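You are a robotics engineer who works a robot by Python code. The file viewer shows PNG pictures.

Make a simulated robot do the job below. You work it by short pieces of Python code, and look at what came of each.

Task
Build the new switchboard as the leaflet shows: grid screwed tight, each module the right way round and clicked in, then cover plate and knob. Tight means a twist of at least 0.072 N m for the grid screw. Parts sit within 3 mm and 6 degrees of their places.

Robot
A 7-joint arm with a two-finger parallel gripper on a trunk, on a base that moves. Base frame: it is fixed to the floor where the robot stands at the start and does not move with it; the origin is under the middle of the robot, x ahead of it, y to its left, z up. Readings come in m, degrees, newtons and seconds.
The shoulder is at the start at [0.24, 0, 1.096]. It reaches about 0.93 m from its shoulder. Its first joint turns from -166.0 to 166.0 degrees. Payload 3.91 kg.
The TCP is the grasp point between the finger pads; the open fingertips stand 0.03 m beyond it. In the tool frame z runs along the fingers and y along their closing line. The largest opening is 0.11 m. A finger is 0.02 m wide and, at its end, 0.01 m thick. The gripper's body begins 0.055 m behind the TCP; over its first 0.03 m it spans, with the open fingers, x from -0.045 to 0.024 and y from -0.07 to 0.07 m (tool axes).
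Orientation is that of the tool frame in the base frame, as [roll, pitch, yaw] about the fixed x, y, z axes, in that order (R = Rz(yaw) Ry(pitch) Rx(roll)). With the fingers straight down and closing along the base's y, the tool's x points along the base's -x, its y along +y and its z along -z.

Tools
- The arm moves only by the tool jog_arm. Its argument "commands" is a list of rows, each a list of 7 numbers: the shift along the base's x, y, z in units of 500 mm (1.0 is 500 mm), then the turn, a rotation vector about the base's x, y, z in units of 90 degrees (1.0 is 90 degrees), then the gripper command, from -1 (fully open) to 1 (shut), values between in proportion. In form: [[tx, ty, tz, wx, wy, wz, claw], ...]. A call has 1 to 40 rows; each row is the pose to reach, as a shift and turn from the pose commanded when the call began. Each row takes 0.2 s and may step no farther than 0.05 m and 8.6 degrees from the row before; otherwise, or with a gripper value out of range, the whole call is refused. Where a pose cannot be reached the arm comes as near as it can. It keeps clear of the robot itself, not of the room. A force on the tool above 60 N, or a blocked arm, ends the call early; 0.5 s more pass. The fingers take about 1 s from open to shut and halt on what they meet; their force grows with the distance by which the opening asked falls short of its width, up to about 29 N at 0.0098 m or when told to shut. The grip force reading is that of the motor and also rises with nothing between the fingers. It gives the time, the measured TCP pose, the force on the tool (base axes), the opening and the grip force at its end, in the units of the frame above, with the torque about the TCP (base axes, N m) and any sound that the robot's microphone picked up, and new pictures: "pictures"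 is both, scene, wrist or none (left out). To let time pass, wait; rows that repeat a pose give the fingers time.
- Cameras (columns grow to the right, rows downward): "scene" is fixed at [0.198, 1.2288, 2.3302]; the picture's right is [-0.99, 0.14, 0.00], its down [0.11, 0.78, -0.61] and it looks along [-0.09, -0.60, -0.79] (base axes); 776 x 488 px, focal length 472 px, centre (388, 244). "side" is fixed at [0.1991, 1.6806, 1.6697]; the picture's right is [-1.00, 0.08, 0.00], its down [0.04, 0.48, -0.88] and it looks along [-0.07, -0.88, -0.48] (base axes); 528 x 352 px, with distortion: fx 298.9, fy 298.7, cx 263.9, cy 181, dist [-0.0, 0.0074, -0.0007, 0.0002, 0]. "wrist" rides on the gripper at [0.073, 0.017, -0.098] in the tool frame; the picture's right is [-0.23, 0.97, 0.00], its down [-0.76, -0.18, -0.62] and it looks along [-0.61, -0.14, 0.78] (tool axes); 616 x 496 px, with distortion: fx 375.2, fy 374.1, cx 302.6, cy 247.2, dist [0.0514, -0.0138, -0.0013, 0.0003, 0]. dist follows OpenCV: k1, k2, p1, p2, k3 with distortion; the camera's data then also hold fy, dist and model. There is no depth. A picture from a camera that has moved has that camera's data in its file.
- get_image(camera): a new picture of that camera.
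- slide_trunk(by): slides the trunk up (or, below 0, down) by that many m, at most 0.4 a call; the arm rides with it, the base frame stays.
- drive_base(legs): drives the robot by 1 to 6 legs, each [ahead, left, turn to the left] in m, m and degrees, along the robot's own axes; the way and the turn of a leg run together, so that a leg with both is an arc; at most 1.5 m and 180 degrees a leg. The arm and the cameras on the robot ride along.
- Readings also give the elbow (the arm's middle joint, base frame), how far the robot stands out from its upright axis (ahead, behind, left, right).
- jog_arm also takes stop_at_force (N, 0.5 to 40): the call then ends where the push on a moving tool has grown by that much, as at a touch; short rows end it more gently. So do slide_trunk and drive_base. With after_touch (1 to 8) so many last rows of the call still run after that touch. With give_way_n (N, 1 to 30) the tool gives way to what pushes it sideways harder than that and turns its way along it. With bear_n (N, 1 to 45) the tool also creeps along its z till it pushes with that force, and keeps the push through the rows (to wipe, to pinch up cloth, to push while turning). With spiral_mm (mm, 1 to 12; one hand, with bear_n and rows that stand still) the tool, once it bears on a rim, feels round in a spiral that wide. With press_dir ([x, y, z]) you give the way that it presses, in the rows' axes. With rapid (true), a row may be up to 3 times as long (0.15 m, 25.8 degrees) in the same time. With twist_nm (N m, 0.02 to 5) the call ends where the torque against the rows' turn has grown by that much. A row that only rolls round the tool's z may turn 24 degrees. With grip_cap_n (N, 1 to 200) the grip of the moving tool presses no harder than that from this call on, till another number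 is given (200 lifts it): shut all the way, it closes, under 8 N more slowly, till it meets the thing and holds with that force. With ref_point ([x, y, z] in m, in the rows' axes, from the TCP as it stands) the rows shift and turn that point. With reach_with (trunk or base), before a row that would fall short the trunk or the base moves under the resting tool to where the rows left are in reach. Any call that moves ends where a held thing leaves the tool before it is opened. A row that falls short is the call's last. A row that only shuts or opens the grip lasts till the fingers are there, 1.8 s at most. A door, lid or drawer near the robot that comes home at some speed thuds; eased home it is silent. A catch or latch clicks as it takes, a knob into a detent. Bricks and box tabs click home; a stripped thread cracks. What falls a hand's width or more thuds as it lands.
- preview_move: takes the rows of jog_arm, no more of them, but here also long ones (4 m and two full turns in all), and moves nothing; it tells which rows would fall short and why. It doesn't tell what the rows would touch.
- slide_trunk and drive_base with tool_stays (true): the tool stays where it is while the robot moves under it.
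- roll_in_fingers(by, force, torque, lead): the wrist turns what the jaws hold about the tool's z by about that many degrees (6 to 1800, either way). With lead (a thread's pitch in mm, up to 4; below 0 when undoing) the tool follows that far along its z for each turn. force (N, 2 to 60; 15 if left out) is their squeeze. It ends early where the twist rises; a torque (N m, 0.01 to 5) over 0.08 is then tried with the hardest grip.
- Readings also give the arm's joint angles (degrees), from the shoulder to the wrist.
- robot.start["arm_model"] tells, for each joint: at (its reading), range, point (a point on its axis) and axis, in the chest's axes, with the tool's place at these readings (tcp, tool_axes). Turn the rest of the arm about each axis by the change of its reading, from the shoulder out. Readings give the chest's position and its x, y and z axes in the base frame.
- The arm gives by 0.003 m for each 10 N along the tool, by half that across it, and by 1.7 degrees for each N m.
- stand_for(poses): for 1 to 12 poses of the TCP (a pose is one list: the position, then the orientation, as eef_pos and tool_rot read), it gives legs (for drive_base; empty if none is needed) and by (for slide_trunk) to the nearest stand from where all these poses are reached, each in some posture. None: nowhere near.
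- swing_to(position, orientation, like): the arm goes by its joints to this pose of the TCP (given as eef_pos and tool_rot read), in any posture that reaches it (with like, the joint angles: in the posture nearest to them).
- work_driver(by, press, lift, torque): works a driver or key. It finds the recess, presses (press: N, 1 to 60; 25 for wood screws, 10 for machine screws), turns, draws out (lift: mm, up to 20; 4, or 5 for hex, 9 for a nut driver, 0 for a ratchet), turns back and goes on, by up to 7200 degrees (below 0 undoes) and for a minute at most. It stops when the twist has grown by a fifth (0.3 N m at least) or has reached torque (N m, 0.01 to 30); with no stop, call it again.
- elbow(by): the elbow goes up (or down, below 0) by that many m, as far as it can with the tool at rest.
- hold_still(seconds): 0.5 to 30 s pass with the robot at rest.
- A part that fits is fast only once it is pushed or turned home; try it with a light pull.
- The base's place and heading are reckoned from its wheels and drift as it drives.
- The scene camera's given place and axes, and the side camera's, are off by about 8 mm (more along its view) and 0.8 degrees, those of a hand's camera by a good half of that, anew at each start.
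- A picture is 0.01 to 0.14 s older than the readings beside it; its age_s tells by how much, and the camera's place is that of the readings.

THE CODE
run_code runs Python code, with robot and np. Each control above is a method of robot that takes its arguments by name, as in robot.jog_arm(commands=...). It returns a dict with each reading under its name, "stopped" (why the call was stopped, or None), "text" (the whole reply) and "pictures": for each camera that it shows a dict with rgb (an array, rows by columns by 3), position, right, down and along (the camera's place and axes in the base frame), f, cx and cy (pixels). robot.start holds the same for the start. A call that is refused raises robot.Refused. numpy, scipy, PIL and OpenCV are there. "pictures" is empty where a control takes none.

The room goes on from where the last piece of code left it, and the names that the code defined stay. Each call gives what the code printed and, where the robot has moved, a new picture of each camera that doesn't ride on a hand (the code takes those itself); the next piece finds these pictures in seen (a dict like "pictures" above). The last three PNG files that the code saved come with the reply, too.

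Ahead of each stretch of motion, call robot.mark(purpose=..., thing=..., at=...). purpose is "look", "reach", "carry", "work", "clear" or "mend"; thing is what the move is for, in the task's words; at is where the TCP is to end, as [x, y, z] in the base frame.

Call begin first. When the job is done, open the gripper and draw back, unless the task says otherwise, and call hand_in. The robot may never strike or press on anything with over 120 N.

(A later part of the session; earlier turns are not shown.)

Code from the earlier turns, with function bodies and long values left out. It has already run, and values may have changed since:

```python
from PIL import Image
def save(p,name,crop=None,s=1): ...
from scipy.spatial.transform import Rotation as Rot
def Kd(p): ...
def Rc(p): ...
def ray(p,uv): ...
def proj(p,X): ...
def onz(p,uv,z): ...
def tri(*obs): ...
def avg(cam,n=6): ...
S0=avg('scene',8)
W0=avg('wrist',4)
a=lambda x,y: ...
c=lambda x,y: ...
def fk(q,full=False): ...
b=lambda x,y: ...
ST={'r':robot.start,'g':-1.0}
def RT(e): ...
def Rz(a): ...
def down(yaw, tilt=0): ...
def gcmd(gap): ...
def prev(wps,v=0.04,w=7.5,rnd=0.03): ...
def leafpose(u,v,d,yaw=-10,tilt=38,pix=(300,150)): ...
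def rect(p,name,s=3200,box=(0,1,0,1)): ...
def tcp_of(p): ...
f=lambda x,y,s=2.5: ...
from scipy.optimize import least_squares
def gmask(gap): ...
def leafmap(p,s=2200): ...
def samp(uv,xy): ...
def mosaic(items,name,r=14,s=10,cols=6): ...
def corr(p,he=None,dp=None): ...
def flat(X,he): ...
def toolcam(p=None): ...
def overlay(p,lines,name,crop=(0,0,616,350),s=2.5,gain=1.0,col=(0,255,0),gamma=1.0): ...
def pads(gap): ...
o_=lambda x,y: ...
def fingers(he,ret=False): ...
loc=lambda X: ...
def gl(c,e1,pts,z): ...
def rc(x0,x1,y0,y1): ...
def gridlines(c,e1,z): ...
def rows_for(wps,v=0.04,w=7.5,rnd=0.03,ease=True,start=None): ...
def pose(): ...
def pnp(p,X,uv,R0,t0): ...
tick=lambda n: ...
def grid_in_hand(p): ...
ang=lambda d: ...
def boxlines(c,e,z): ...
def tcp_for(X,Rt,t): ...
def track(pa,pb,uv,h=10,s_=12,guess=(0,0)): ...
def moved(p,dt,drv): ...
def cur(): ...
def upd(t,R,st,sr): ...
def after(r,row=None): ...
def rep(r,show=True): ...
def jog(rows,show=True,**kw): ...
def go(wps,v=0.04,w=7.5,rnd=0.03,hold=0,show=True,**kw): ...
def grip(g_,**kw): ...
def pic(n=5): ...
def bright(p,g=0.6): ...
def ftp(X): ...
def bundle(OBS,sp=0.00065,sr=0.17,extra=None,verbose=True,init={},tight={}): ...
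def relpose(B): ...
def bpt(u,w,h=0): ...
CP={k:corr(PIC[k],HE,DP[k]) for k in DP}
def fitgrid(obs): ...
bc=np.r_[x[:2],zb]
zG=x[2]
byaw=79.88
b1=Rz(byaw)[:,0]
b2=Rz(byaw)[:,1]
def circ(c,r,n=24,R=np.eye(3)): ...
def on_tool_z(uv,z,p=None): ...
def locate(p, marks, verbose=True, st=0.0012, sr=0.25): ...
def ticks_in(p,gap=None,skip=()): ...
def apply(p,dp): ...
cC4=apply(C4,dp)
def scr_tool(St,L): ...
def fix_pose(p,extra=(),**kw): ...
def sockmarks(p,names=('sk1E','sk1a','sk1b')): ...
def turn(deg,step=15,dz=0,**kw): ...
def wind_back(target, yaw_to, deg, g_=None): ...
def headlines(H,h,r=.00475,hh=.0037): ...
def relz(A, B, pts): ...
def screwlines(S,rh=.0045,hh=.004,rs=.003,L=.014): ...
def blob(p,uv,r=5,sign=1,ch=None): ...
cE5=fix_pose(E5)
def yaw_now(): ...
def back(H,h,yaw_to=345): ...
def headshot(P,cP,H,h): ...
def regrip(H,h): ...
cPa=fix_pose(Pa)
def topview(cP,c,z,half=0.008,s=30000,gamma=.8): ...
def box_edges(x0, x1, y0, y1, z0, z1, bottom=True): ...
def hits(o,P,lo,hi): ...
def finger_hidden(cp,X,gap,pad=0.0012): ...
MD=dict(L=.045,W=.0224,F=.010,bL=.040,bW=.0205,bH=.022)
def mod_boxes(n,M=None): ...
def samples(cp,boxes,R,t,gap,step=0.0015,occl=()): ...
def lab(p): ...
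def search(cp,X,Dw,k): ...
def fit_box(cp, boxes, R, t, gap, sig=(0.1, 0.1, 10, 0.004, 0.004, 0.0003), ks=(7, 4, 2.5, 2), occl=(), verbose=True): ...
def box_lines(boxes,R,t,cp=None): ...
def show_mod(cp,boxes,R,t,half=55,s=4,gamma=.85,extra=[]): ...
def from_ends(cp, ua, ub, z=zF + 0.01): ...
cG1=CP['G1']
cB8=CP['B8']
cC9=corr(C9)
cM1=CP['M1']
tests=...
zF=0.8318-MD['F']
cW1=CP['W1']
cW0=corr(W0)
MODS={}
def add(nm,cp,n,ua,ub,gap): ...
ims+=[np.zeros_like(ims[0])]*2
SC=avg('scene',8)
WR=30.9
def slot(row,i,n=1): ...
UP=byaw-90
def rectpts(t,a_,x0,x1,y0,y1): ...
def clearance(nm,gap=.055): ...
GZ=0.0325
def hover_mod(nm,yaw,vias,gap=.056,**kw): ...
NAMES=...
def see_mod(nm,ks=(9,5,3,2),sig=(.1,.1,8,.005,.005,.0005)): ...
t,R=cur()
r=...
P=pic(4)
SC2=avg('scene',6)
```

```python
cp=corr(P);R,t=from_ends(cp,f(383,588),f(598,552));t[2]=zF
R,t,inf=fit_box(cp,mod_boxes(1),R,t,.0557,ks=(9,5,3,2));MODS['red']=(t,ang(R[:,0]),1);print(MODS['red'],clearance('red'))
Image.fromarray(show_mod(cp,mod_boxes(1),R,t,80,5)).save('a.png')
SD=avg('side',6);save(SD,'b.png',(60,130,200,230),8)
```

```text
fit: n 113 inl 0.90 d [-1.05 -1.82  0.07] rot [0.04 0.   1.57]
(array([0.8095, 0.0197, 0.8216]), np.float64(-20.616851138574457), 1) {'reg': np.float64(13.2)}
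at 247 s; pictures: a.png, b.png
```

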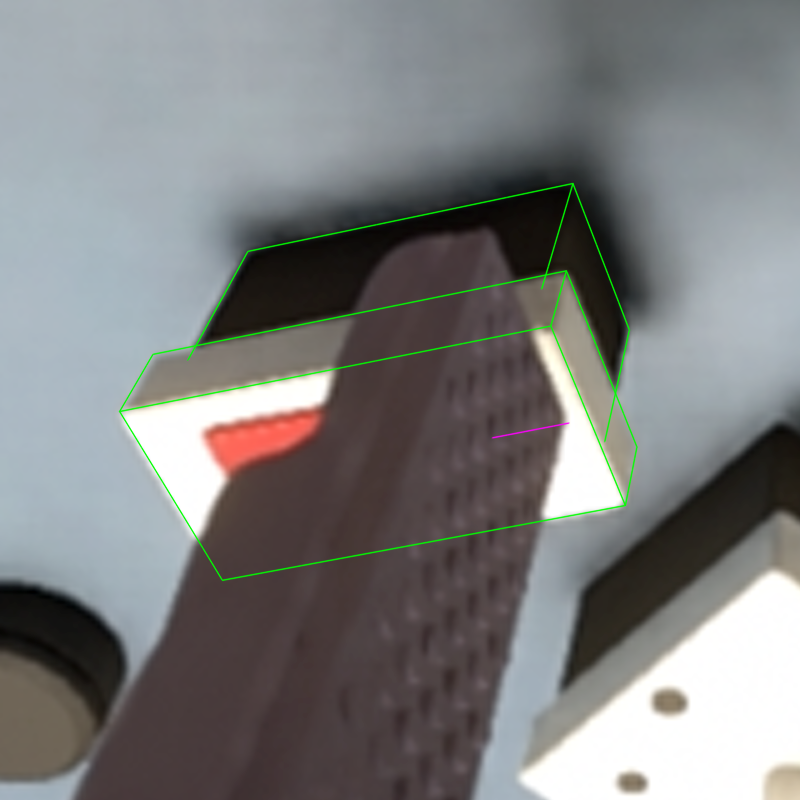

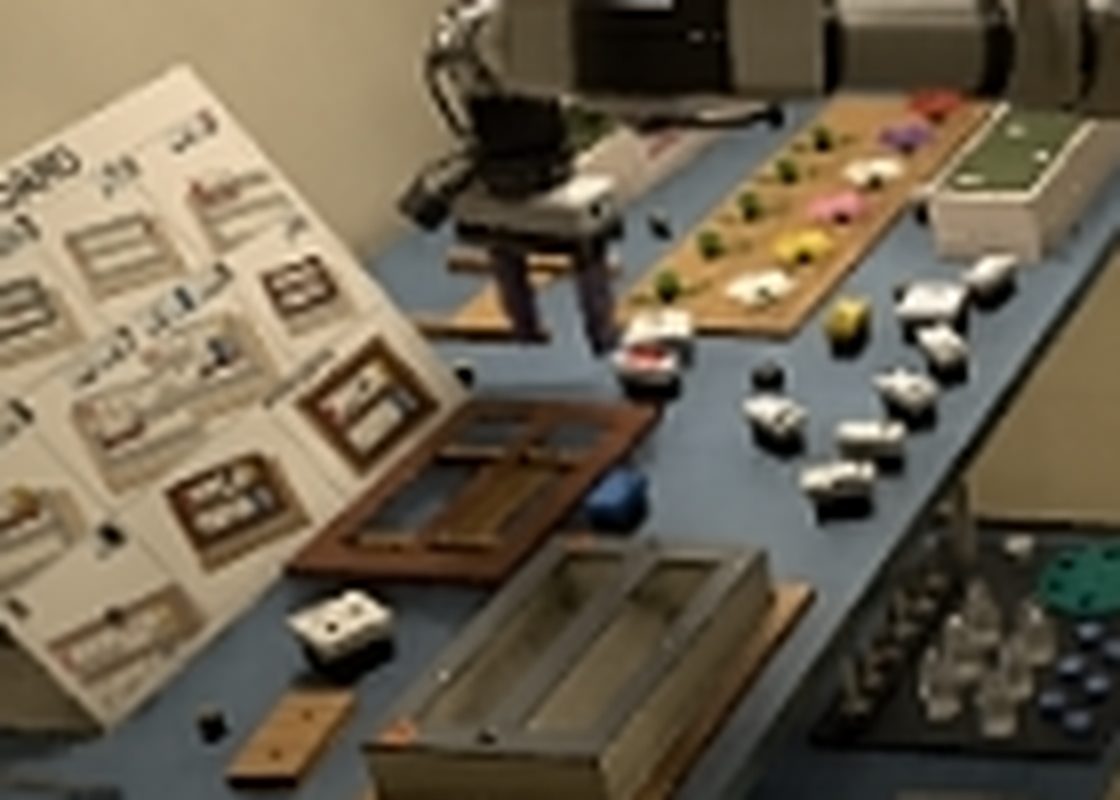

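```python
HAND={}
def in_hand(P,n,R,t,sig=(.7,.7,1.5,.002,.0005,.0006),ks=(5,3,2),occl=()):
    q=toolcam(P);R,t,inf=fit_box(q,mod_boxes(n),R,t,ST['r']['finger_gap'],sig=sig,ks=ks,occl=occl,verbose=False)
    e=Rot.from_matrix(R@HAND['R0'].T).as_rotvec()
    print('  in hand',(t*1e3).round(2),'turn',np.degrees(e).round(2),'inl %.2f n %d'%(inf['q'],inf['n']));return R,t,show_mod(q,mod_boxes(n),R,t,95,3)
def grasp_mod(nm,yaw):
    t,a_,n=MODS[nm];k=round((yaw-a_-90)/180);yaw=a_+90+180*k
    go([(t+[0,0,GZ+.008],down(yaw)),(t+[0,0,GZ],down(yaw))],v=0.014,rnd=0.005,show=False)
    im,inf=see_mod(nm,ks=(6,3,2),sig=(.1,.1,3,.002,.002,.0005))
    if inf['q']<0.6 or inf['n']<60: print('POOR FIT');return [im]
    t,a_,n=MODS[nm];tt,Rt_=cur();d=Rt_.T@(t-tt)
    if abs(d[0])>.001 or abs(d[1])>.0015:
        sh=Rt_@[d[0],d[1],0];jog([[*(sh/.5),0,0,0,ST['g']],[*(sh/.5),0,0,0,1]]);d[:2]=0
    else: grip(1.0)
    R0=down(yaw).T@Rz(a_);R0=np.round(R0);HAND.update(R0=R0,n=n,nm=nm)
    R,th,im2=in_hand(pic(4),n,R0,np.array([d[0],0,d[2]]));HAND.update(R=R,t=th);return [im,im2]
t,a_,n=MODS['red'];robot.mark(purpose='reach',thing=NAMES['red'],at=(t+[0,0,GZ]).tolist())
go([(t+[0,0,GZ+.022],down(249.4))],v=0.03,rnd=0.015)
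im,inf=see_mod('red');ims=[im]
if inf['q']>0.7 and inf['n']>80: ims+=grasp_mod('red',249.4)
Image.fromarray(np.hstack(ims)).save('a.png')
```

```text
t 247.5 est [0.8084 0.0196 0.875 ] yaw -110.79 lean [ 0.18 -0.26] F [-0.5, 0.0, 0.8] M [-0.03, 0.03, -0.02] gap 0.0557 gf 0.1 q [-46, 108, 103, 116, 80, 70, -136] | stopped: None
 fit: n 147 inl 0.99 d [ 0.8  -0.22  0.  ] rot [ 0.02  0.01 -0.07]
  red [0.8103 0.0195 0.8215] heading -20.7 in tool [ 0.69  1.61 53.49]
 fit: n 149 inl 0.93 d [-1.2  -0.18  0.27] rot [ 0.02  0.01 -0.12]
  red [0.8091 0.0193 0.8218] heading -20.8 in tool [-0.28 -1.28 34.43]
t 249.7 est [0.8104 0.019  0.8562] yaw -110.86 lean [0.07 0.22] F [0.4, -0.6, 0.7] M [0.03, -0.02, 0.03] gap 0.0434 gf 28.7 q [-44, 106, 106, 116, 82, 69, -137] | stopped: None
   > mean force: [0.04, 0.03, 0.06]
  in hand [-0.61 -0.13 34.39] turn [-0.09  0.11  0.42] inl 0.89 n 100
at 250 s; pictures: scene, side, a.png
```

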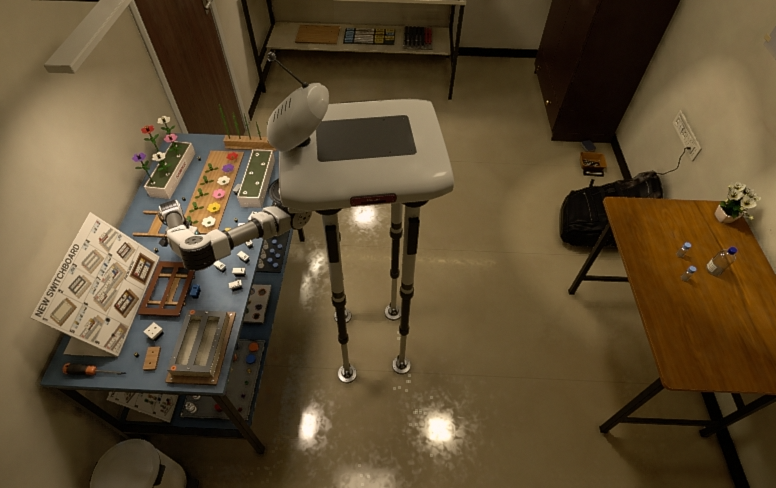

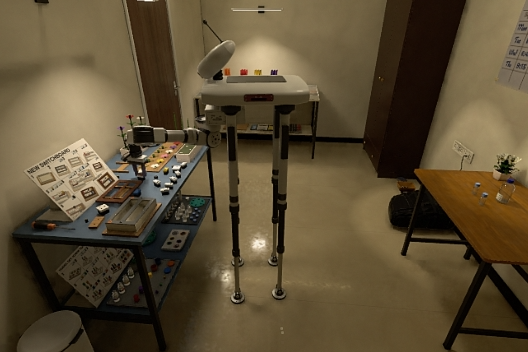

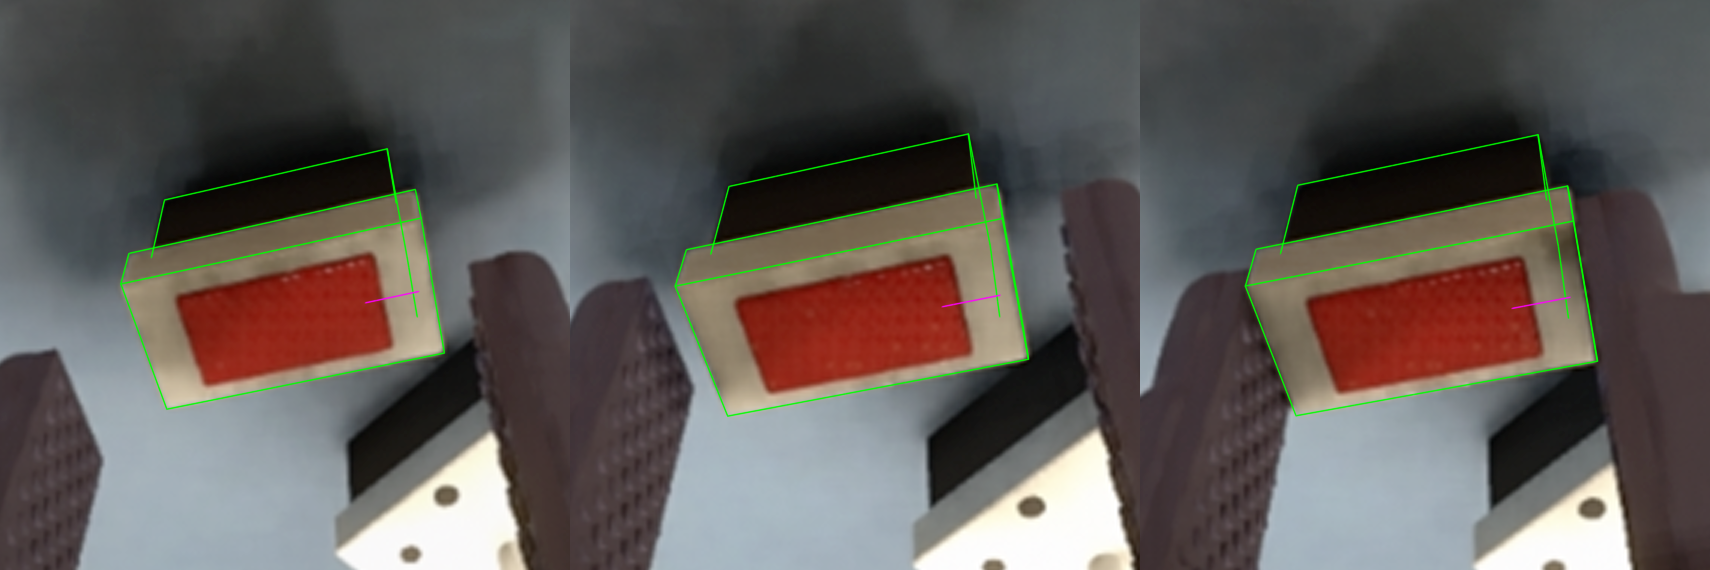

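```python
def rings_in(p):
    cp=corr(p);out=[];im=p['rgb'].astype(float);m=((im[...,0]-im[...,2])/(im.sum(2)+30)>0.25)&(im[...,0]>1.3*im[...,1])
    for u_ in(-103.8,103.8):
        X=bpt(u_,-50);C=np.array(circ(X,.0085))
        if ((C-cp['position'])@cp['along']).min()<0.03 or finger_hidden(cp,C,ST['r']['finger_gap']).any(): continue
        uv=proj(cp,C);
        if np.abs(uv).max()>2000: continue
        C=np.array(circ(X,.008,40))[:-1];D=np.c_[-(C-X)[:,1],(C-X)[:,0],np.zeros(40)]/.008
        tg,nr,ok,G=search(cp,C,D,5);u0=proj(cp,C);ok&=G>6
        if ok.sum()<25: continue
        s=least_squares(lambda x:((u0+x[:2]+(u0-u0.mean(0))*x[2]-tg)*nr).sum(1)[ok],np.zeros(3),loss='cauchy',f_scale=.4)
        if np.median(np.abs(s.fun))<.4: out.append((X,proj(cp,X)+s.x[:2]))
    return out
def fix_board(P,verbose=True):
    cp=corr(P);mk=ticks_in(P)
    if mk:
        hid=finger_hidden(cp,np.array([m[0] for m in mk]),ST['r']['finger_gap'],pad=.003);mk=[m for m,h in zip(mk,hid) if not h]
    mk+=rings_in(P)
    if len(mk)<2: print('  few marks',len(mk));return cp
    dp=locate(P,mk,verbose);return apply(P,dp)
def target(row,i,h,du=0,dw=0):
    n=HAND['n'];Rt=Rz(UP)@HAND['R'].T
    Rt=Rot.from_matrix([Rt,Rz(UP)@HAND['R0'].T]).mean().as_matrix()
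    return slot(row,i,n)+[0,0,h]+b1*du*1e-3+b2*dw*1e-3-Rt@HAND['t'],Rt
def offset(row,i):
    t,R=cur();d=t+R@HAND['t']-slot(row,i,HAND['n']);e=np.degrees(Rot.from_matrix(Rz(-UP)@R@HAND['R']).as_rotvec())
    o=np.array([d@b1,d@b2,d[2]])*1e3;print('  module - slot: u %.2f w %.2f h %.2f'%tuple(o),'rot',e.round(2));return o
def gridlines(c,e1,z): return [gl(c,e1,rc(-112,112,-70,70),z),gl(c,e1,rc(-90.5,90.5,10.7,51),z),gl(c,e1,rc(-90.5,90.5,-51,-10.7),z)]
def look_slot(row,i,refit=True,name=None):
    P=pic(4);cp=fix_board(P)
    if refit:
        R,t,im=in_hand(P,HAND['n'],HAND['R'],HAND['t'],sig=(.4,.4,.6,.0007,.0004,.0004),ks=(3,2));HAND.update(R=R,t=t)
    o=offset(row,i);t,R=cur();n=HAND['n']
    L=gridlines(bc,b1,zG)+[(l,(0,255,255)) for l in box_lines(mod_boxes(n),R@HAND['R'],t+R@HAND['t'],cp)]
    return overlay(cp,L,name,(60,0,560,320),2.2),o
def carry(row,i,h,vias=None):
    p,Rt=target(row,i,h);t,R=cur();robot.mark(purpose='carry',thing=NAMES[HAND['nm']],at=target(row,i,0)[0].tolist())
    top=max(p[2]+.02,.948)
    if vias is None:
        Rm=lambda s:Rot.from_rotvec(s*Rot.from_matrix(Rt@R.T).as_rotvec()).as_matrix()@R
        vias=[(np.r_[t[:2]*.75+p[:2]*.25,top-.005],Rm(.25))]
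    return go([(t+[0,0,.045],None)]+vias+[(np.r_[p[:2],top],Rt),(p,Rt)],v=0.042,w=8.2,rnd=0.02)
carry(0,0,.028)
im,o=look_slot(0,0,name='a.png')
```

```text
t 253.2 est [0.7772 0.5074 0.9185] yaw -99.83 lean [-0.19 -0.41] F [1.6, 0.0, -0.6] M [-0.01, 0.02, 0.03] gap 0.0434 gf 28.8 q [-88, 102, 98, 86, 77, 83, -76] | stopped: None
locate: drot [ 0.03 -0.04 -0.03] dpos [-0.08  1.   -0.87] res [0.1 1.2 0.1 0.3]
  in hand [-0.65  0.11 34.27] turn [-0.06  0.22  0.49] inl 0.83 n 127
  module - slot: u 2.08 w 1.55 h 28.55 rot [-0.17  0.02 -0.23]
at 253 s; pictures: scene, side, a.png
```

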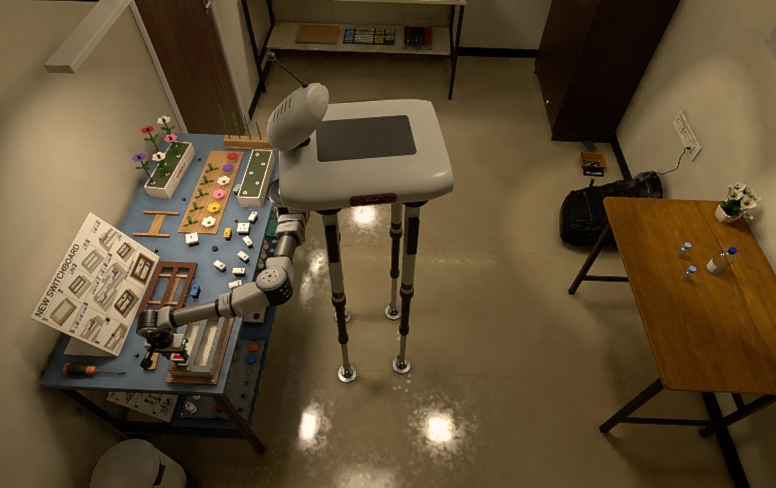

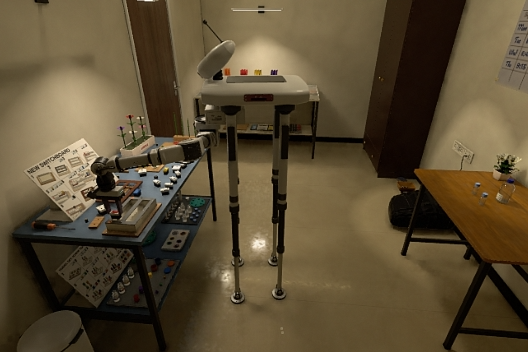

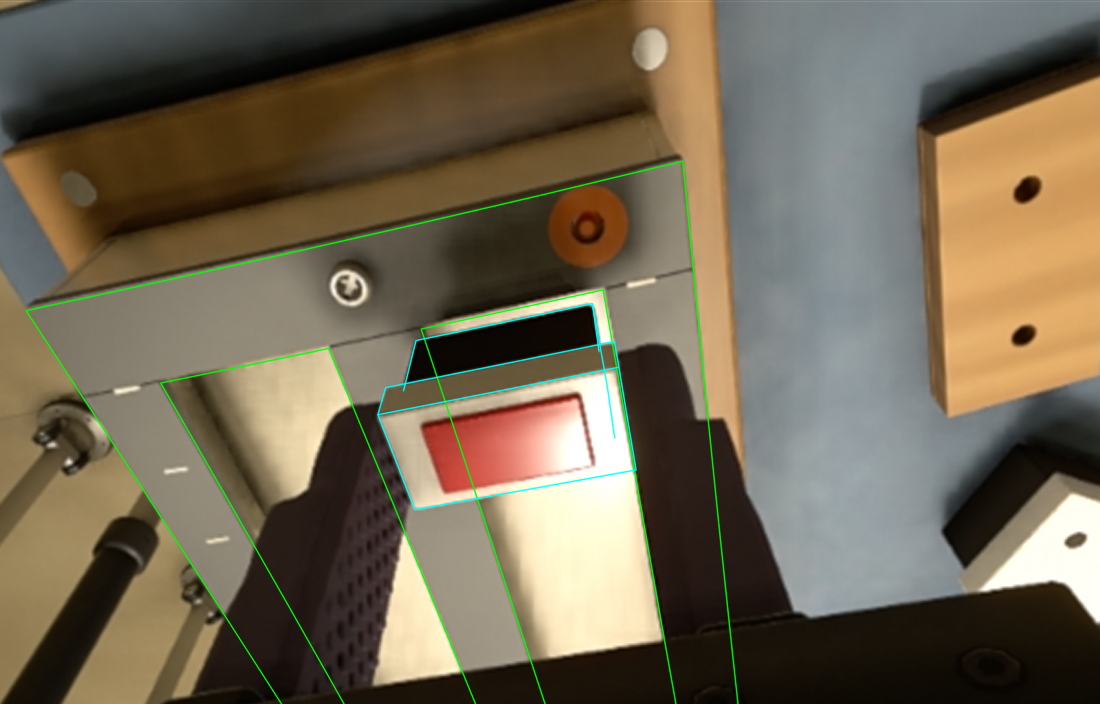

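```python
p,Rt=target(0,0,.010)
go([(target(0,0,.0245)[0],Rt),(p,Rt)],v=0.005,rnd=0.001,stop_at_force=5)
im1,o=look_slot(0,0)
robot.mark(purpose='work',thing=NAMES['red'],at=target(0,0,0)[0].tolist())
if ST['r']['stopped'] is None:
    p,Rt=target(0,0,-.006)
    go([(target(0,0,.007)[0],Rt),(p,Rt)],v=0.002,rnd=0.0005,stop_at_force=15)
im2,o=look_slot(0,0)
Image.fromarray(np.vstack([im1,im2])).save('a.png')
```

```text
t 254.9 est [0.7795 0.5055 0.9007] yaw -99.82 lean [-0.05  0.36] F [-0.9, 0.0, -3.3] M [0.05, 0.0, -0.01] gap 0.0434 gf 28.7 q [-88, 101, 99, 87, 79, 81, -78] | stopped: stopped in row 5: the force on the tool changed by as much as was asked; the commanded pose now lies on the row's line, as far along as the tool got
   > stopped in row 5: the force on the tool changed by as much as was asked; the commanded pose now lies on the row's line, as far along as the tool got
locate: drot [0.04 0.12 0.01] dpos [-0.93 -0.28 -0.01] res [0.1 0.6 0.1 0.5]
  in hand [-0.56  0.16 34.25] turn [-0.01  0.74  0.29] inl 0.86 n 99
  module - slot: u -0.30 w -0.45 h 11.61 rot [1.1  0.24 0.02]
locate: drot [ 0.02 -0.03 -0.06] dpos [ 0.06 -0.07  0.18] res [0.1 0.1 0. ]
  in hand [-0.51  0.21 34.26] turn [0.01 1.14 0.17] inl 0.88 n 100
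  module - slot: u -0.30 w -0.58 h 11.79 rot [1.53 0.23 0.08]
at 255 s; pictures: scene, side, a.png
```

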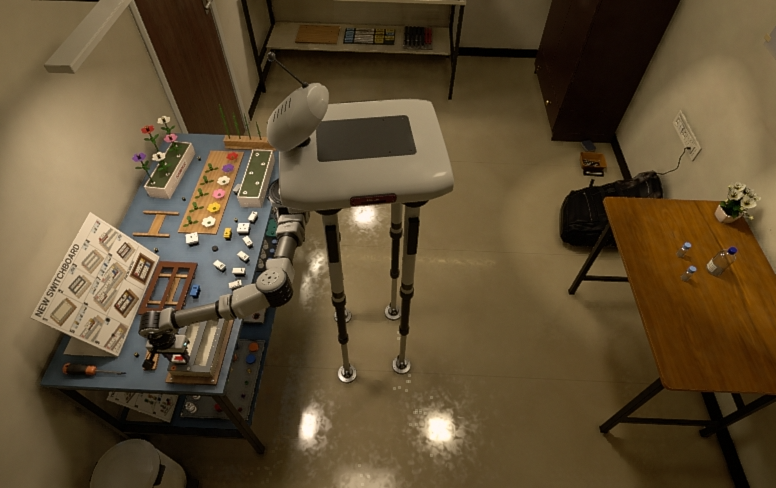

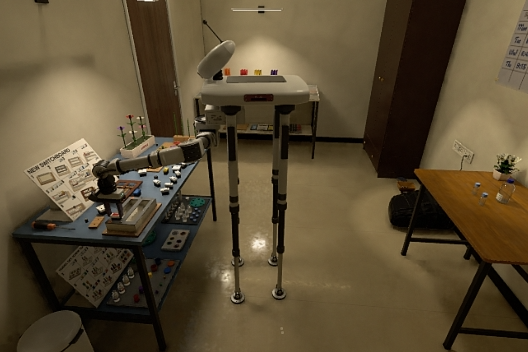

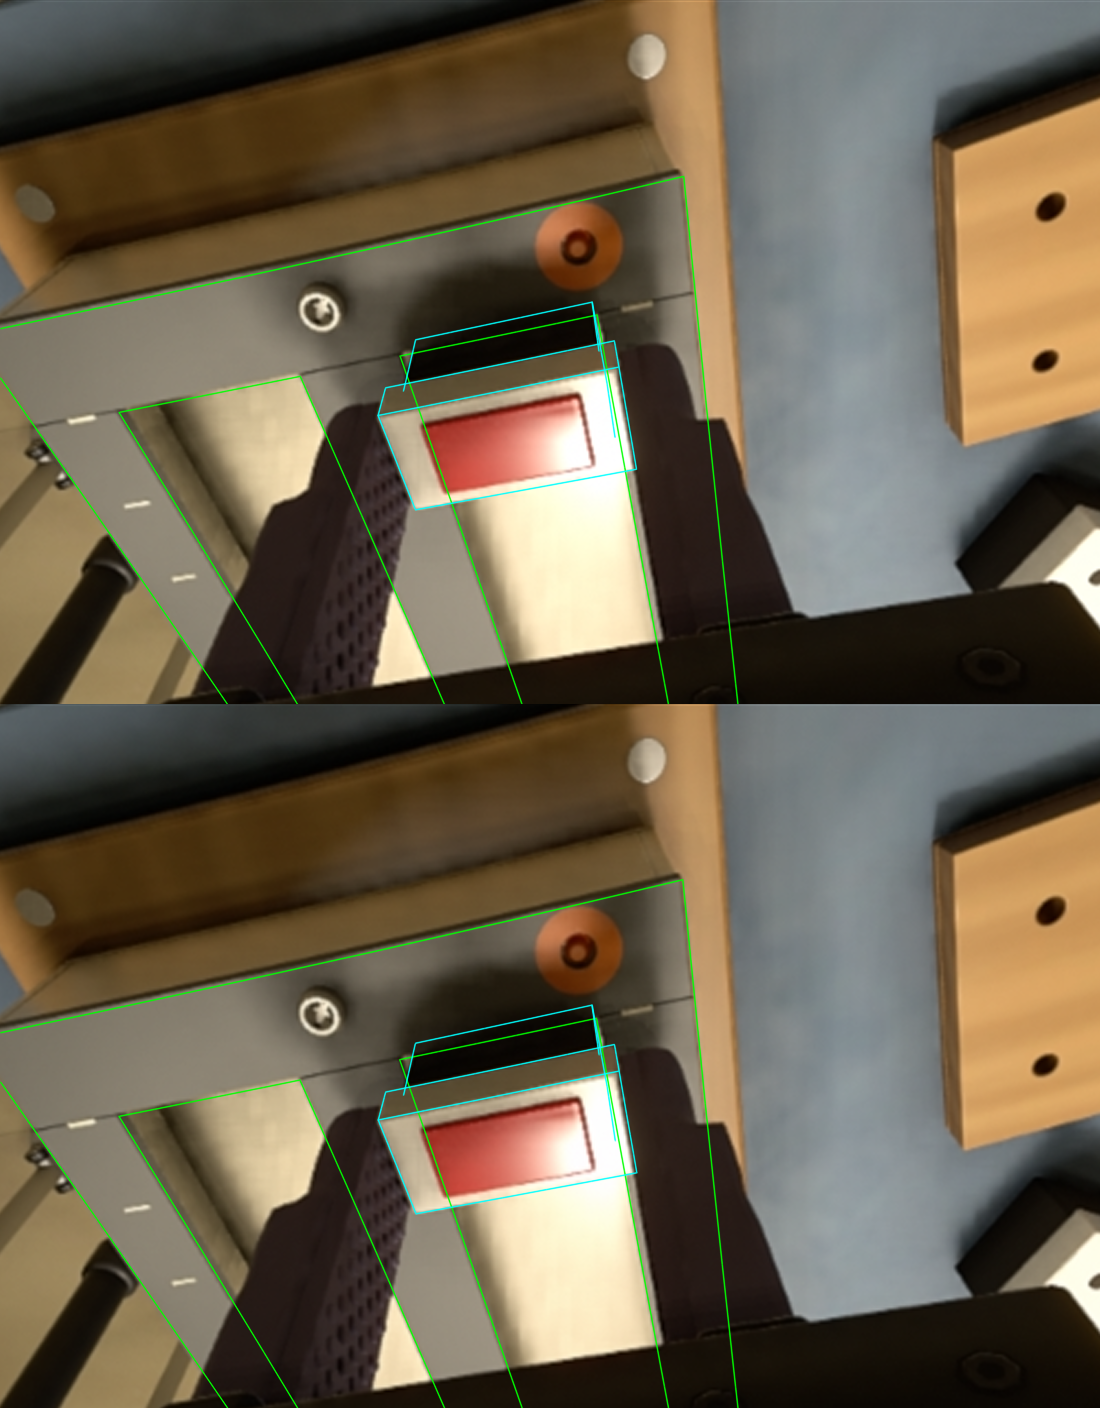

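```python
HAND.update(R=Rot.from_rotvec(np.radians([0,.2,.3])).as_matrix()@HAND['R0'],t=np.array([-.0006,.0001,.03427]))
p,Rt=target(0,0,-.007)
go([(p,Rt)],v=0.002,rnd=0.0005,stop_at_force=20)
im2,o=look_slot(0,0,refit=False,name='a.png')
```

```text
t 257.3 est [0.7792 0.5045 0.8904] yaw -99.78 lean [ 0.11 -0.2 ] F [-1.9, 0.2, 12.3] M [0.01, 0.1, 0.0] gap 0.0434 gf 28.7 q [-88, 100, 100, 86, 79, 81, -77] | stopped: None
   > heard: snap
locate: drot [ 0.03 -0.03  0.01] dpos [-0.19  1.1  -0.31] res [0.1 0.4 0.2 0. ]
  module - slot: u -0.15 w -0.92 h 1.03 rot [ 0.05 -0.17  0.05]
at 257 s; pictures: scene, side, a.png
```

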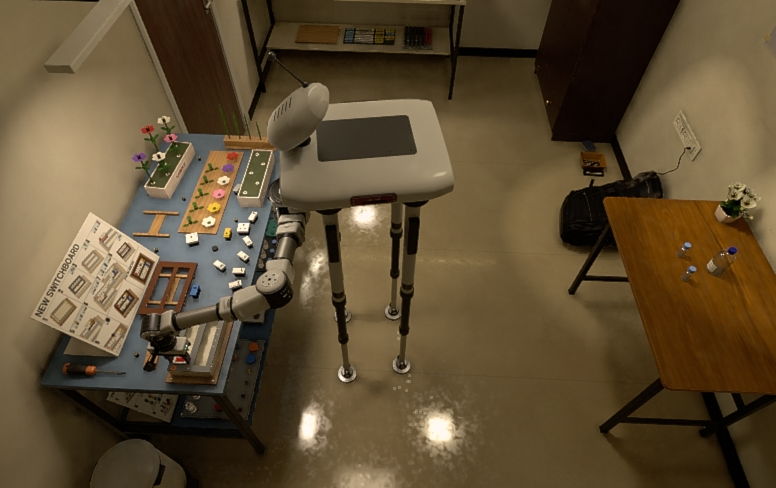

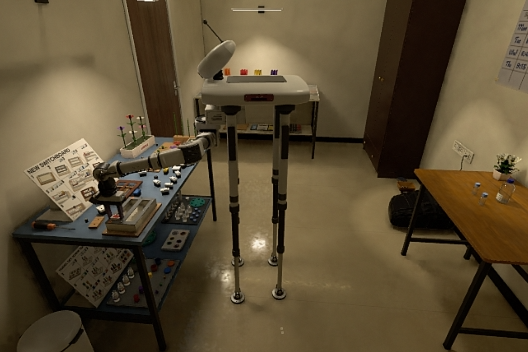

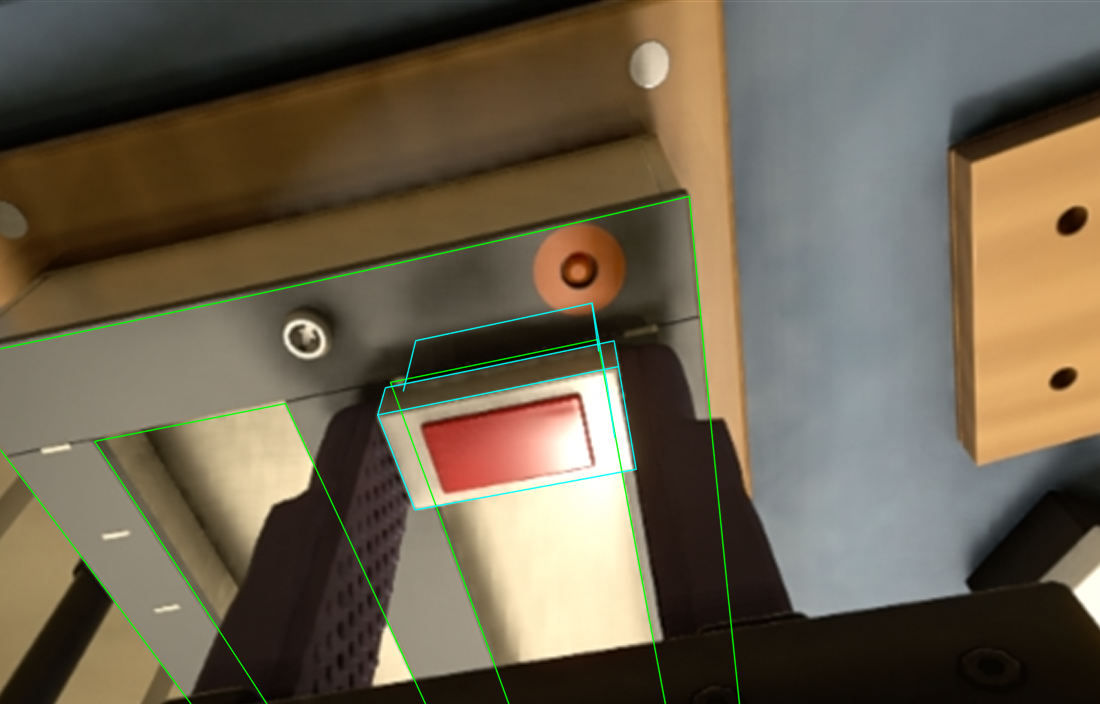

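```python
def pull_check(row,i):
    Fz=ST['r']['force'][2];dz=(max(Fz,0)*0.49+3.4)*1e-3
    jog([[0,0,dz*.6/.5,0,0,0,1],[0,0,dz/.5,0,0,0,1],[0,0,dz/.5,0,0,0,1]])
    im,o=look_slot(row,i,refit=False);return im,o,ST['r']['force'][2]
im,o,Fz=pull_check(0,0)
```

```text
t 257.9 est [0.7792 0.5045 0.8903] yaw -99.78 lean [ 0.04 -0.17] F [-0.2, 2.2, -4.3] M [0.09, -0.09, -0.08] gap 0.0434 gf 29.2 q [-88, 100, 100, 87, 79, 80, -78] | stopped: None
locate: drot [ 0.08 -0.07  0.02] dpos [-0.19  1.04 -0.32] res [0.  0.5 0.4 0. ]
  module - slot: u -0.22 w -0.91 h 0.93 rot [ 0.13 -0.12  0.06]
at 258 s; pictures: scene, side
```

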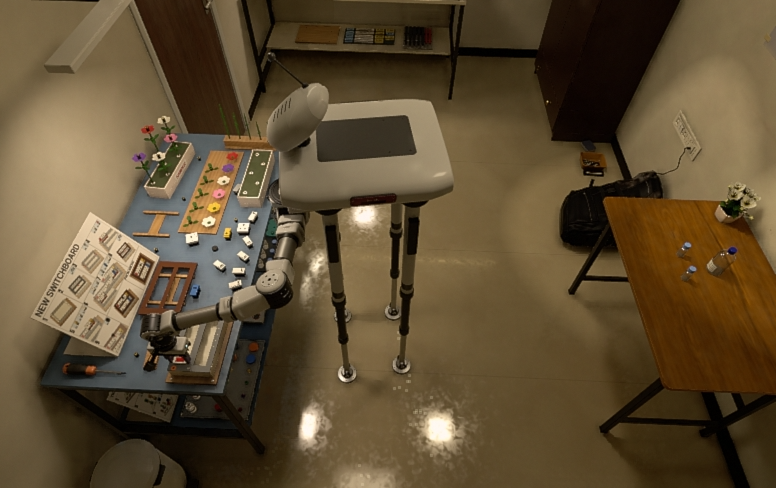

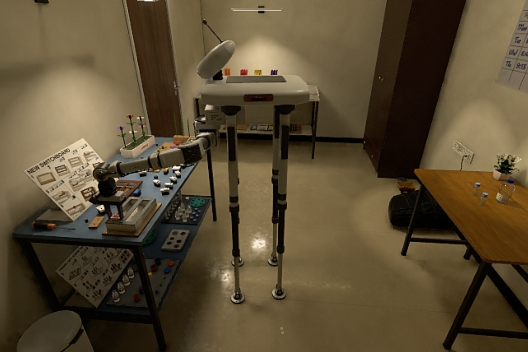

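```python
WR=31.3
PLACED=[(0,0,1)]
def release(gap=.053):
    robot.mark(purpose='clear',thing=NAMES[HAND['nm']],at=(cur()[0]+[0,0,.05]).tolist())
    jog([[0,0,0,0,0,0,gcmd(gap)]],show=False)
    P=pic(3);fix_board(P,False);return P
def yaw_near(a_,ref): return a_+360*round((ref-a_)/360)
def to_module(nm,yaw,y0=None,vias=None,gap=.056,dry=False):
    t,R=cur();y0=yaw_now() if y0 is None else y0;tm=MODS[nm][0];W=[(t+[0,0,.035],None)]
    n=max(2,int(abs(yaw-y0)/80)+1)
    for k in range(1,n):
        s=k/n;W.append((np.r_[t[:2]*(1-s)+tm[:2]*s,.94],down(y0+(yaw-y0)*s)))
    if vias: W=W[:1]+vias
    if dry: prev(W+[(tm+[0,0,GZ+.05],down(yaw)),(tm+[0,0,GZ],down(yaw))],v=0.042,w=8.2,rnd=0.02);return
    hover_mod(nm,yaw,W,gap);return see_mod(nm)
def fetch(nm,yaw,**kw):
    im,inf=to_module(nm,yaw,**kw);ims=[im]
    if inf['q']>0.65 and inf['n']>80: ims+=grasp_mod(nm,yaw)
    else: print('NOT FOUND')
    while len(ims)<3: ims.append(np.zeros_like(im))
    Image.fromarray(np.hstack(ims)).save('a.png');return ST['g']>0.9
to_module('swB',261.7,dry=True)
release()
ok=fetch('swB',261.7)
```

```text
13 rows: would fall short: row 11, 12, 13 (row 11: joint 4 at its end (1 is at the shoulder); short by 0.023 m and 0.0 degrees; the last pose is in reach with the trunk moved by -0.15 m; with reach_with the robot looks for a place from which the rows are in reach)
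t 261.7 est [0.6362 0.1746 0.9132] yaw -98.72 lean [-0.03 -0.46] F [-0.5, 0.4, 0.6] M [-0.04, 0.01, -0.02] gap 0.0562 gf 0.0 q [-91, 108, 90, 147, 79, 75, -136] | stopped: None
   > out of reach, approached as far as the arm can: row 11 (row 11: joint 4 at its end (1 is at the shoulder); short by 0.036 m and 0.0 degrees)
 fit: n 148 inl 0.95 d [ 1.36 -0.26  0.61] rot [ 0.01  0.   -0.04]
  swB [0.622  0.1444 0.8222] heading -8.3 in tool [-31.33  -9.56  91.25]
 fit: n 149 inl 0.97 d [-0.35  0.3   0.42] rot [ 0.01  0.01 -0.  ]
  swB [0.6216 0.1447 0.822 ] heading -8.3 in tool [-28.92 -10.11  87.42]
t 262.7 est [0.6362 0.1709 0.9085] yaw -98.36 lean [-0.38 -0.42] F [1.0, -0.1, -0.8] M [-0.02, 0.01, 0.03] gap 0.0562 gf 0.0 q [-90, 108, 90, 147, 80, 75, -137] | stopped: None
   > out of reach, approached as far as the arm can: row 1 (row 1: joint 4 at its end (1 is at the shoulder); short by 0.03 m and 0.0 degrees)
  in hand [-0.29 -0.04 87.39] turn [-0.02  0.    0.12] inl 0.92 n 26
at 263 s; pictures: scene, side, a.png
```

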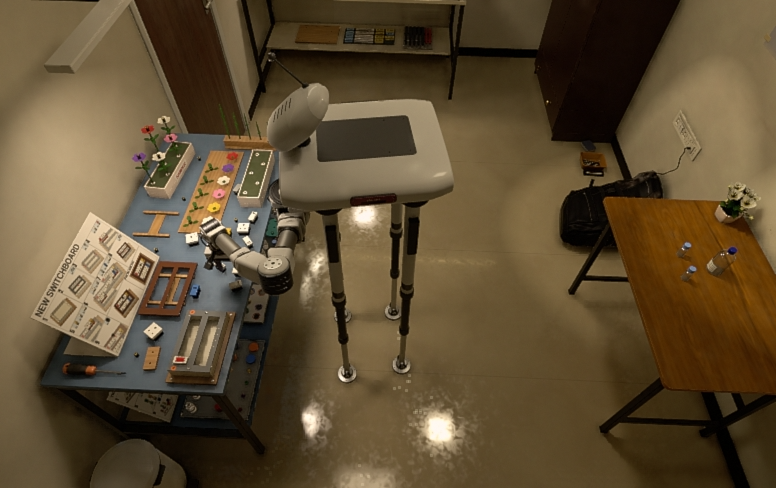

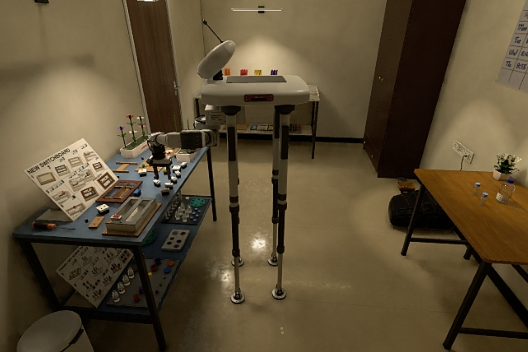

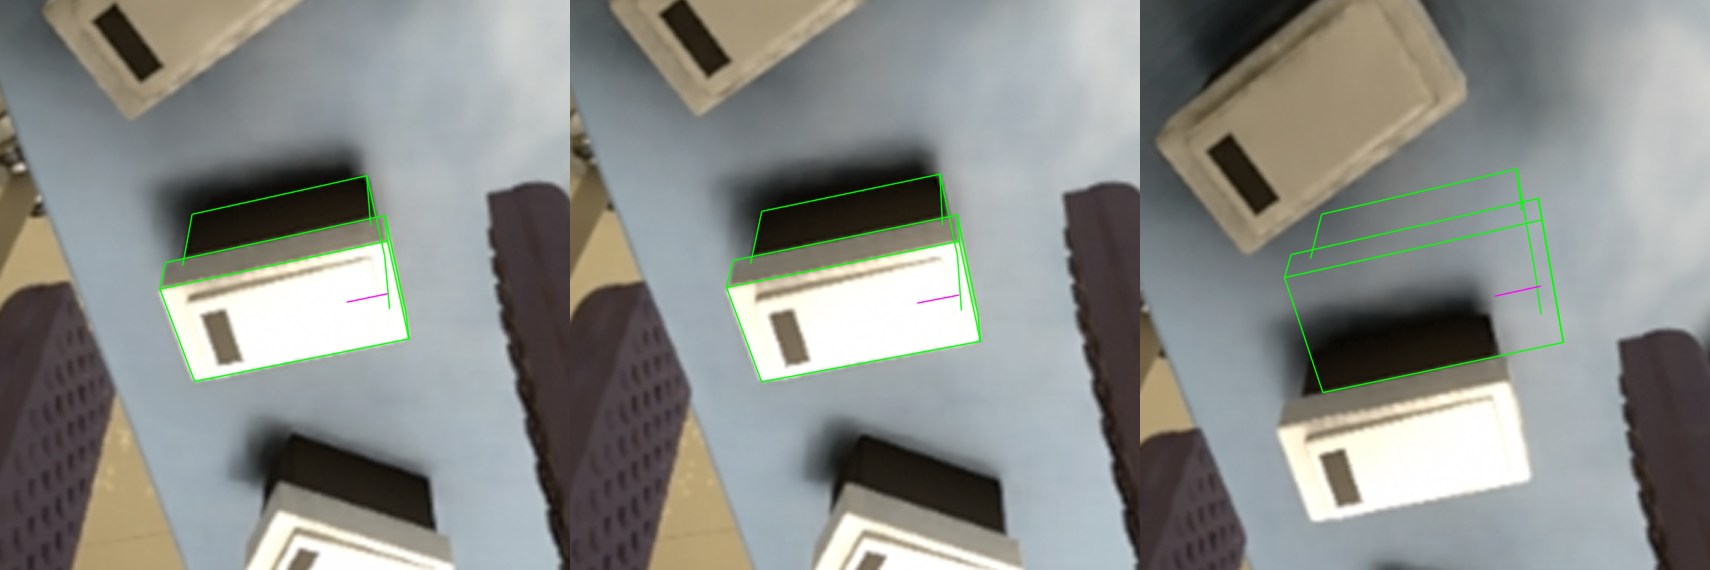

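```python
ST['g']=gcmd(.056)
Pold=pic(4);cpo=corr(Pold);old={}
for k in('swA','swB','swC'):
    t,a_,n=MODS[k];R,t,inf=fit_box(cpo,mod_boxes(1),Rz(a_),t,.056);old[k]=(t,ang(R[:,0]))
robot.mark(purpose='reach',thing='switch module',at=cur()[0].tolist())
r=robot.drive_base(legs=[[-0.07,0,0]],tool_stays=True);after(r);rep(r);print(r['robot x, y, heading'],r['chest position'])
Pn=pic(4);cpn=corr(Pn);L=[]
for k in old:
    R,t,inf=fit_box(cpn,mod_boxes(1),Rz(old[k][1]),old[k][0],.056,ks=(10,5,3,2));print(k,old[k],(t-old[k][0])*1e3,ang(R[:,0])-old[k][1]);L+=box_lines(mod_boxes(1),R,t,cpn)
overlay(cpn,L,'a.png')
```

```text
fit: n 135 inl 0.83 d [ 0.24  0.54 -0.  ] rot [-0.   -0.   -0.04]
 fit: n 149 inl 0.96 d [-0.24  0.5   0.07] rot [0.02 0.   0.13]
 fit: n 170 inl 0.86 d [ 0.58  0.32 -0.09] rot [-0.03  0.03  0.43]
t 264.8 est [0.6371 0.1714 0.9082] yaw -98.30 lean [-0.56 -0.45] F [0.3, 0.6, -0.4] M [0.0, 0.04, 0.02] gap 0.0562 gf 0.1 q [-80, 107, 93, 135, 79, 76, -135] | stopped: None
[0.0641, 0.1024, 0.0] [0.2059, 0.1021, 1.0915]
 fit: n 132 inl 0.86 d [ 0.54 -0.08  0.02] rot [-0.   -0.   -0.06]
swA (array([0.6303, 0.2054, 0.8214]), np.float64(12.777886932312061)) [ 0.5357 -0.077   0.0154] -0.05785431284247977
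 fit: n 148 inl 0.97 d [ 0.51 -0.06  0.01] rot [ 0.02  0.   -0.06]
swB (array([0.6214, 0.1452, 0.822 ]), np.float64(-8.211992085849117)) [ 0.5061 -0.0619  0.0134] -0.06184407803240077
 fit: n 168 inl 0.87 d [ 0.48 -0.14 -0.09] rot [-0.02  0.03 -0.03]
swC (array([0.608 , 0.0756, 0.8215]), np.float64(-44.32665493056617)) [ 0.4834 -0.1374 -0.0944] -0.02666032030443688
at 265 s; pictures: scene, side, a.png
```

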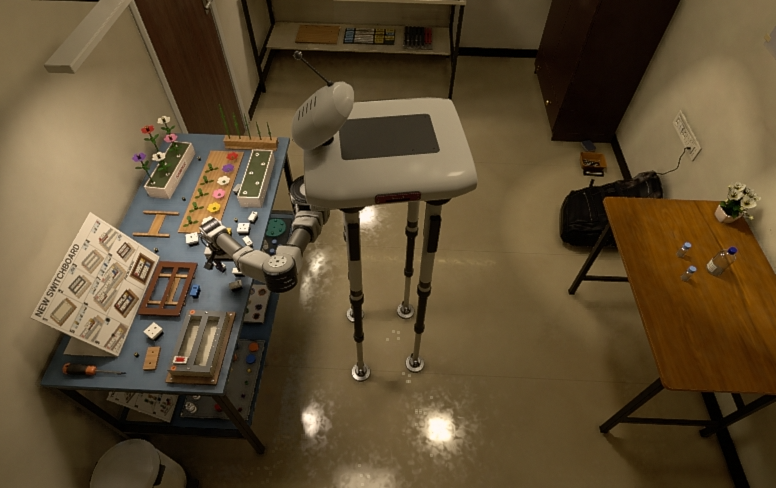

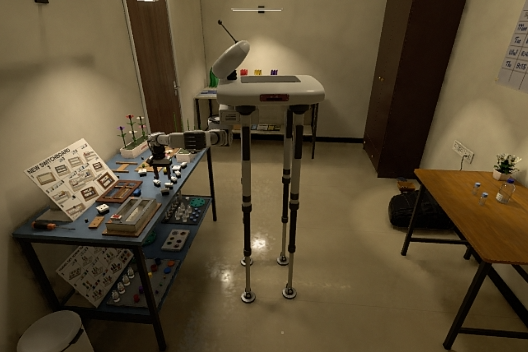

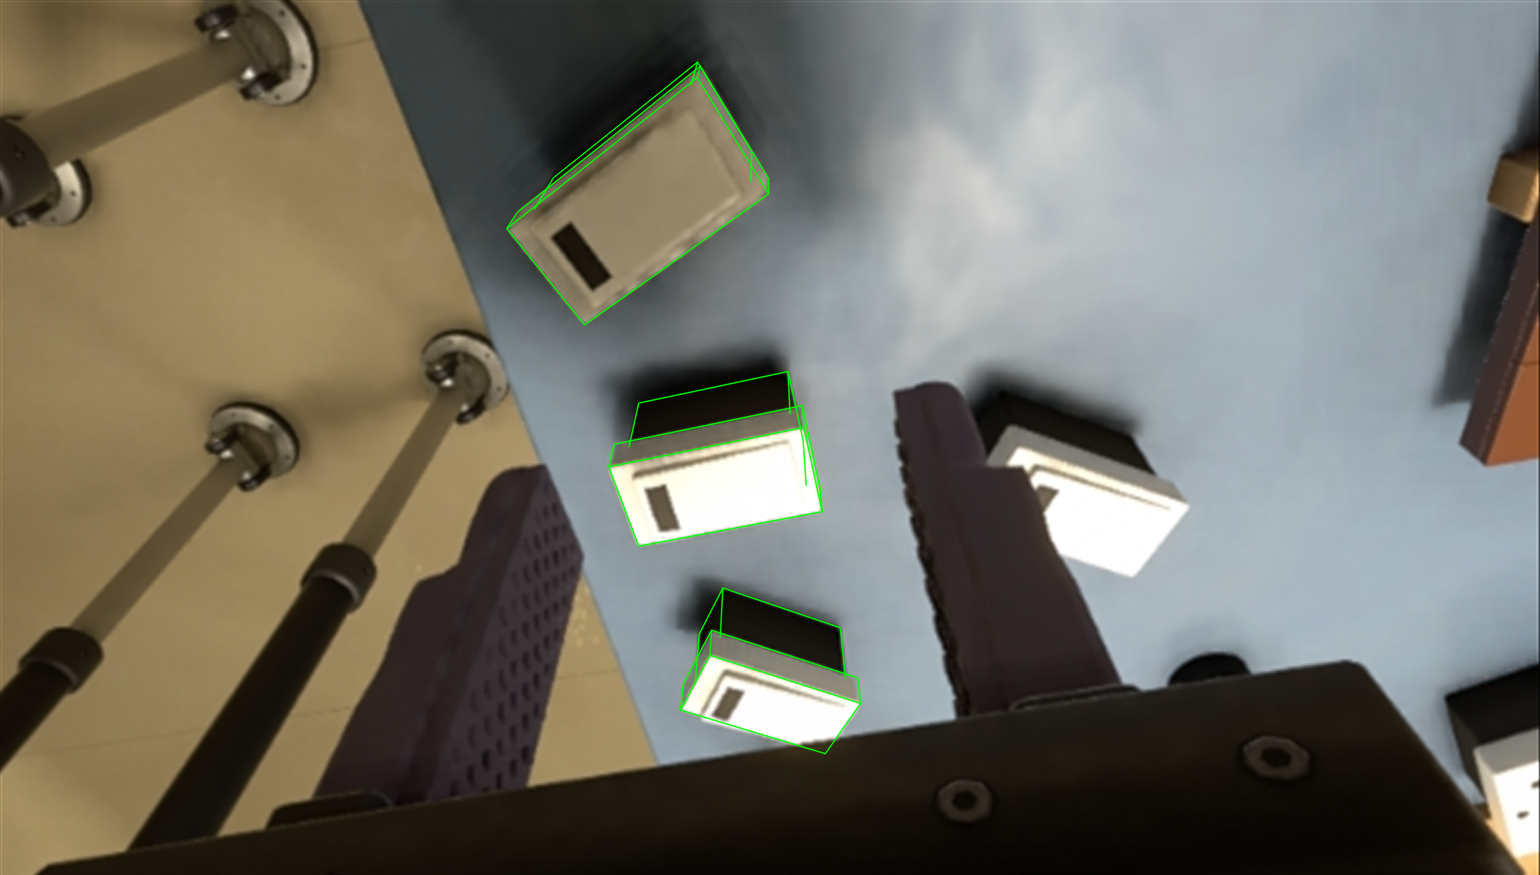

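```python
class Halt(Exception): pass
def go(wps,v=0.04,w=7.5,rnd=0.03,hold=0,show=True,**kw):
    rows=rows_for(wps,v,w,rnd);rows+=[rows[-1]]*hold
    if len(rows)>40: raise Halt('too many rows %d'%len(rows))
    if np.abs(np.array(rows)[:,:6]).max()>0.06:
        tx=robot.preview_move(commands=rows)['text']
        if 'every row is in reach' not in tx: raise Halt(tx)
    r=jog(rows,show,**kw)
    if 'out of reach' in r['text']: raise Halt(r['text'])
    if r['stopped'] and 'stop_at_force' not in kw and 'twist_nm' not in kw: raise Halt(r['stopped'])
    return r
for k in old: MODS[k]=(old[k][0]+[.0005,0,0],old[k][1],1)
t=MODS['swB'][0];robot.mark(purpose='reach',thing='switch module',at=(t+[0,0,GZ]).tolist())
go([(t+[0,0,GZ+.022],down(261.7))],v=0.03,rnd=0.015)
im,inf=see_mod('swB');ims=[im]
if inf['q']>0.7 and inf['n']>80: ims+=grasp_mod('swB',261.7)
Image.fromarray(np.hstack(ims)).save('a.png')
carry(0,1,.036)
im,o=look_slot(0,1,name='b.png')
```

```text
t 265.7 est [0.623  0.1452 0.8764] yaw -98.29 lean [0.1  0.01] F [0.1, 0.2, -0.5] M [0.01, 0.0, 0.0] gap 0.0562 gf 0.1 q [-76, 106, 98, 139, 85, 73, -143] | stopped: None
 fit: n 143 inl 0.84 d [ 0.26  0.   -0.53] rot [ 0.01 -0.02 -0.24]
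  swB [0.6222 0.1452 0.821 ] heading -8.5 in tool [-0.21 -0.87 55.35]
 fit: n 141 inl 0.79 d [-0.1   0.15  0.13] rot [ 0.01 -0.01  0.02]
  swB [0.6221 0.1453 0.8217] heading -8.4 in tool [-0.42 -0.56 32.58]
t 268.1 est [0.6227 0.1457 0.8542] yaw -98.35 lean [ 0.05 -0.05] F [-0.5, -0.1, 0.3] M [-0.01, -0.01, 0.03] gap 0.0433 gf 28.7 q [-75, 104, 102, 139, 89, 71, -144] | stopped: None
   > mean force: [0.31, -0.14, 0.02]
  in hand [-0.38  0.31 32.86] turn [-0.04  0.66  0.11] inl 0.70 n 107
t 271.0 est [0.7735 0.4844 0.9228] yaw -99.99 lean [-0.16 -0.46] F [-0.4, -0.1, -0.7] M [0.03, -0.01, -0.01] gap 0.0433 gf 28.9 q [-78, 100, 98, 77, 78, 85, -78] | stopped: None
locate: drot [ 0.09 -0.02  0.09] dpos [-0.21 -0.46 -0.6 ] res [0.2 0.3 0.  0.2 1. ]
  in hand [-0.33  0.2  32.71] turn [0.07 0.52 0.27] inl 0.83 n 129
  module - slot: u 0.23 w 1.27 h 34.67 rot [ 0.13  0.15 -0.05]
at 271 s; pictures: scene, side, a.png, b.png
```

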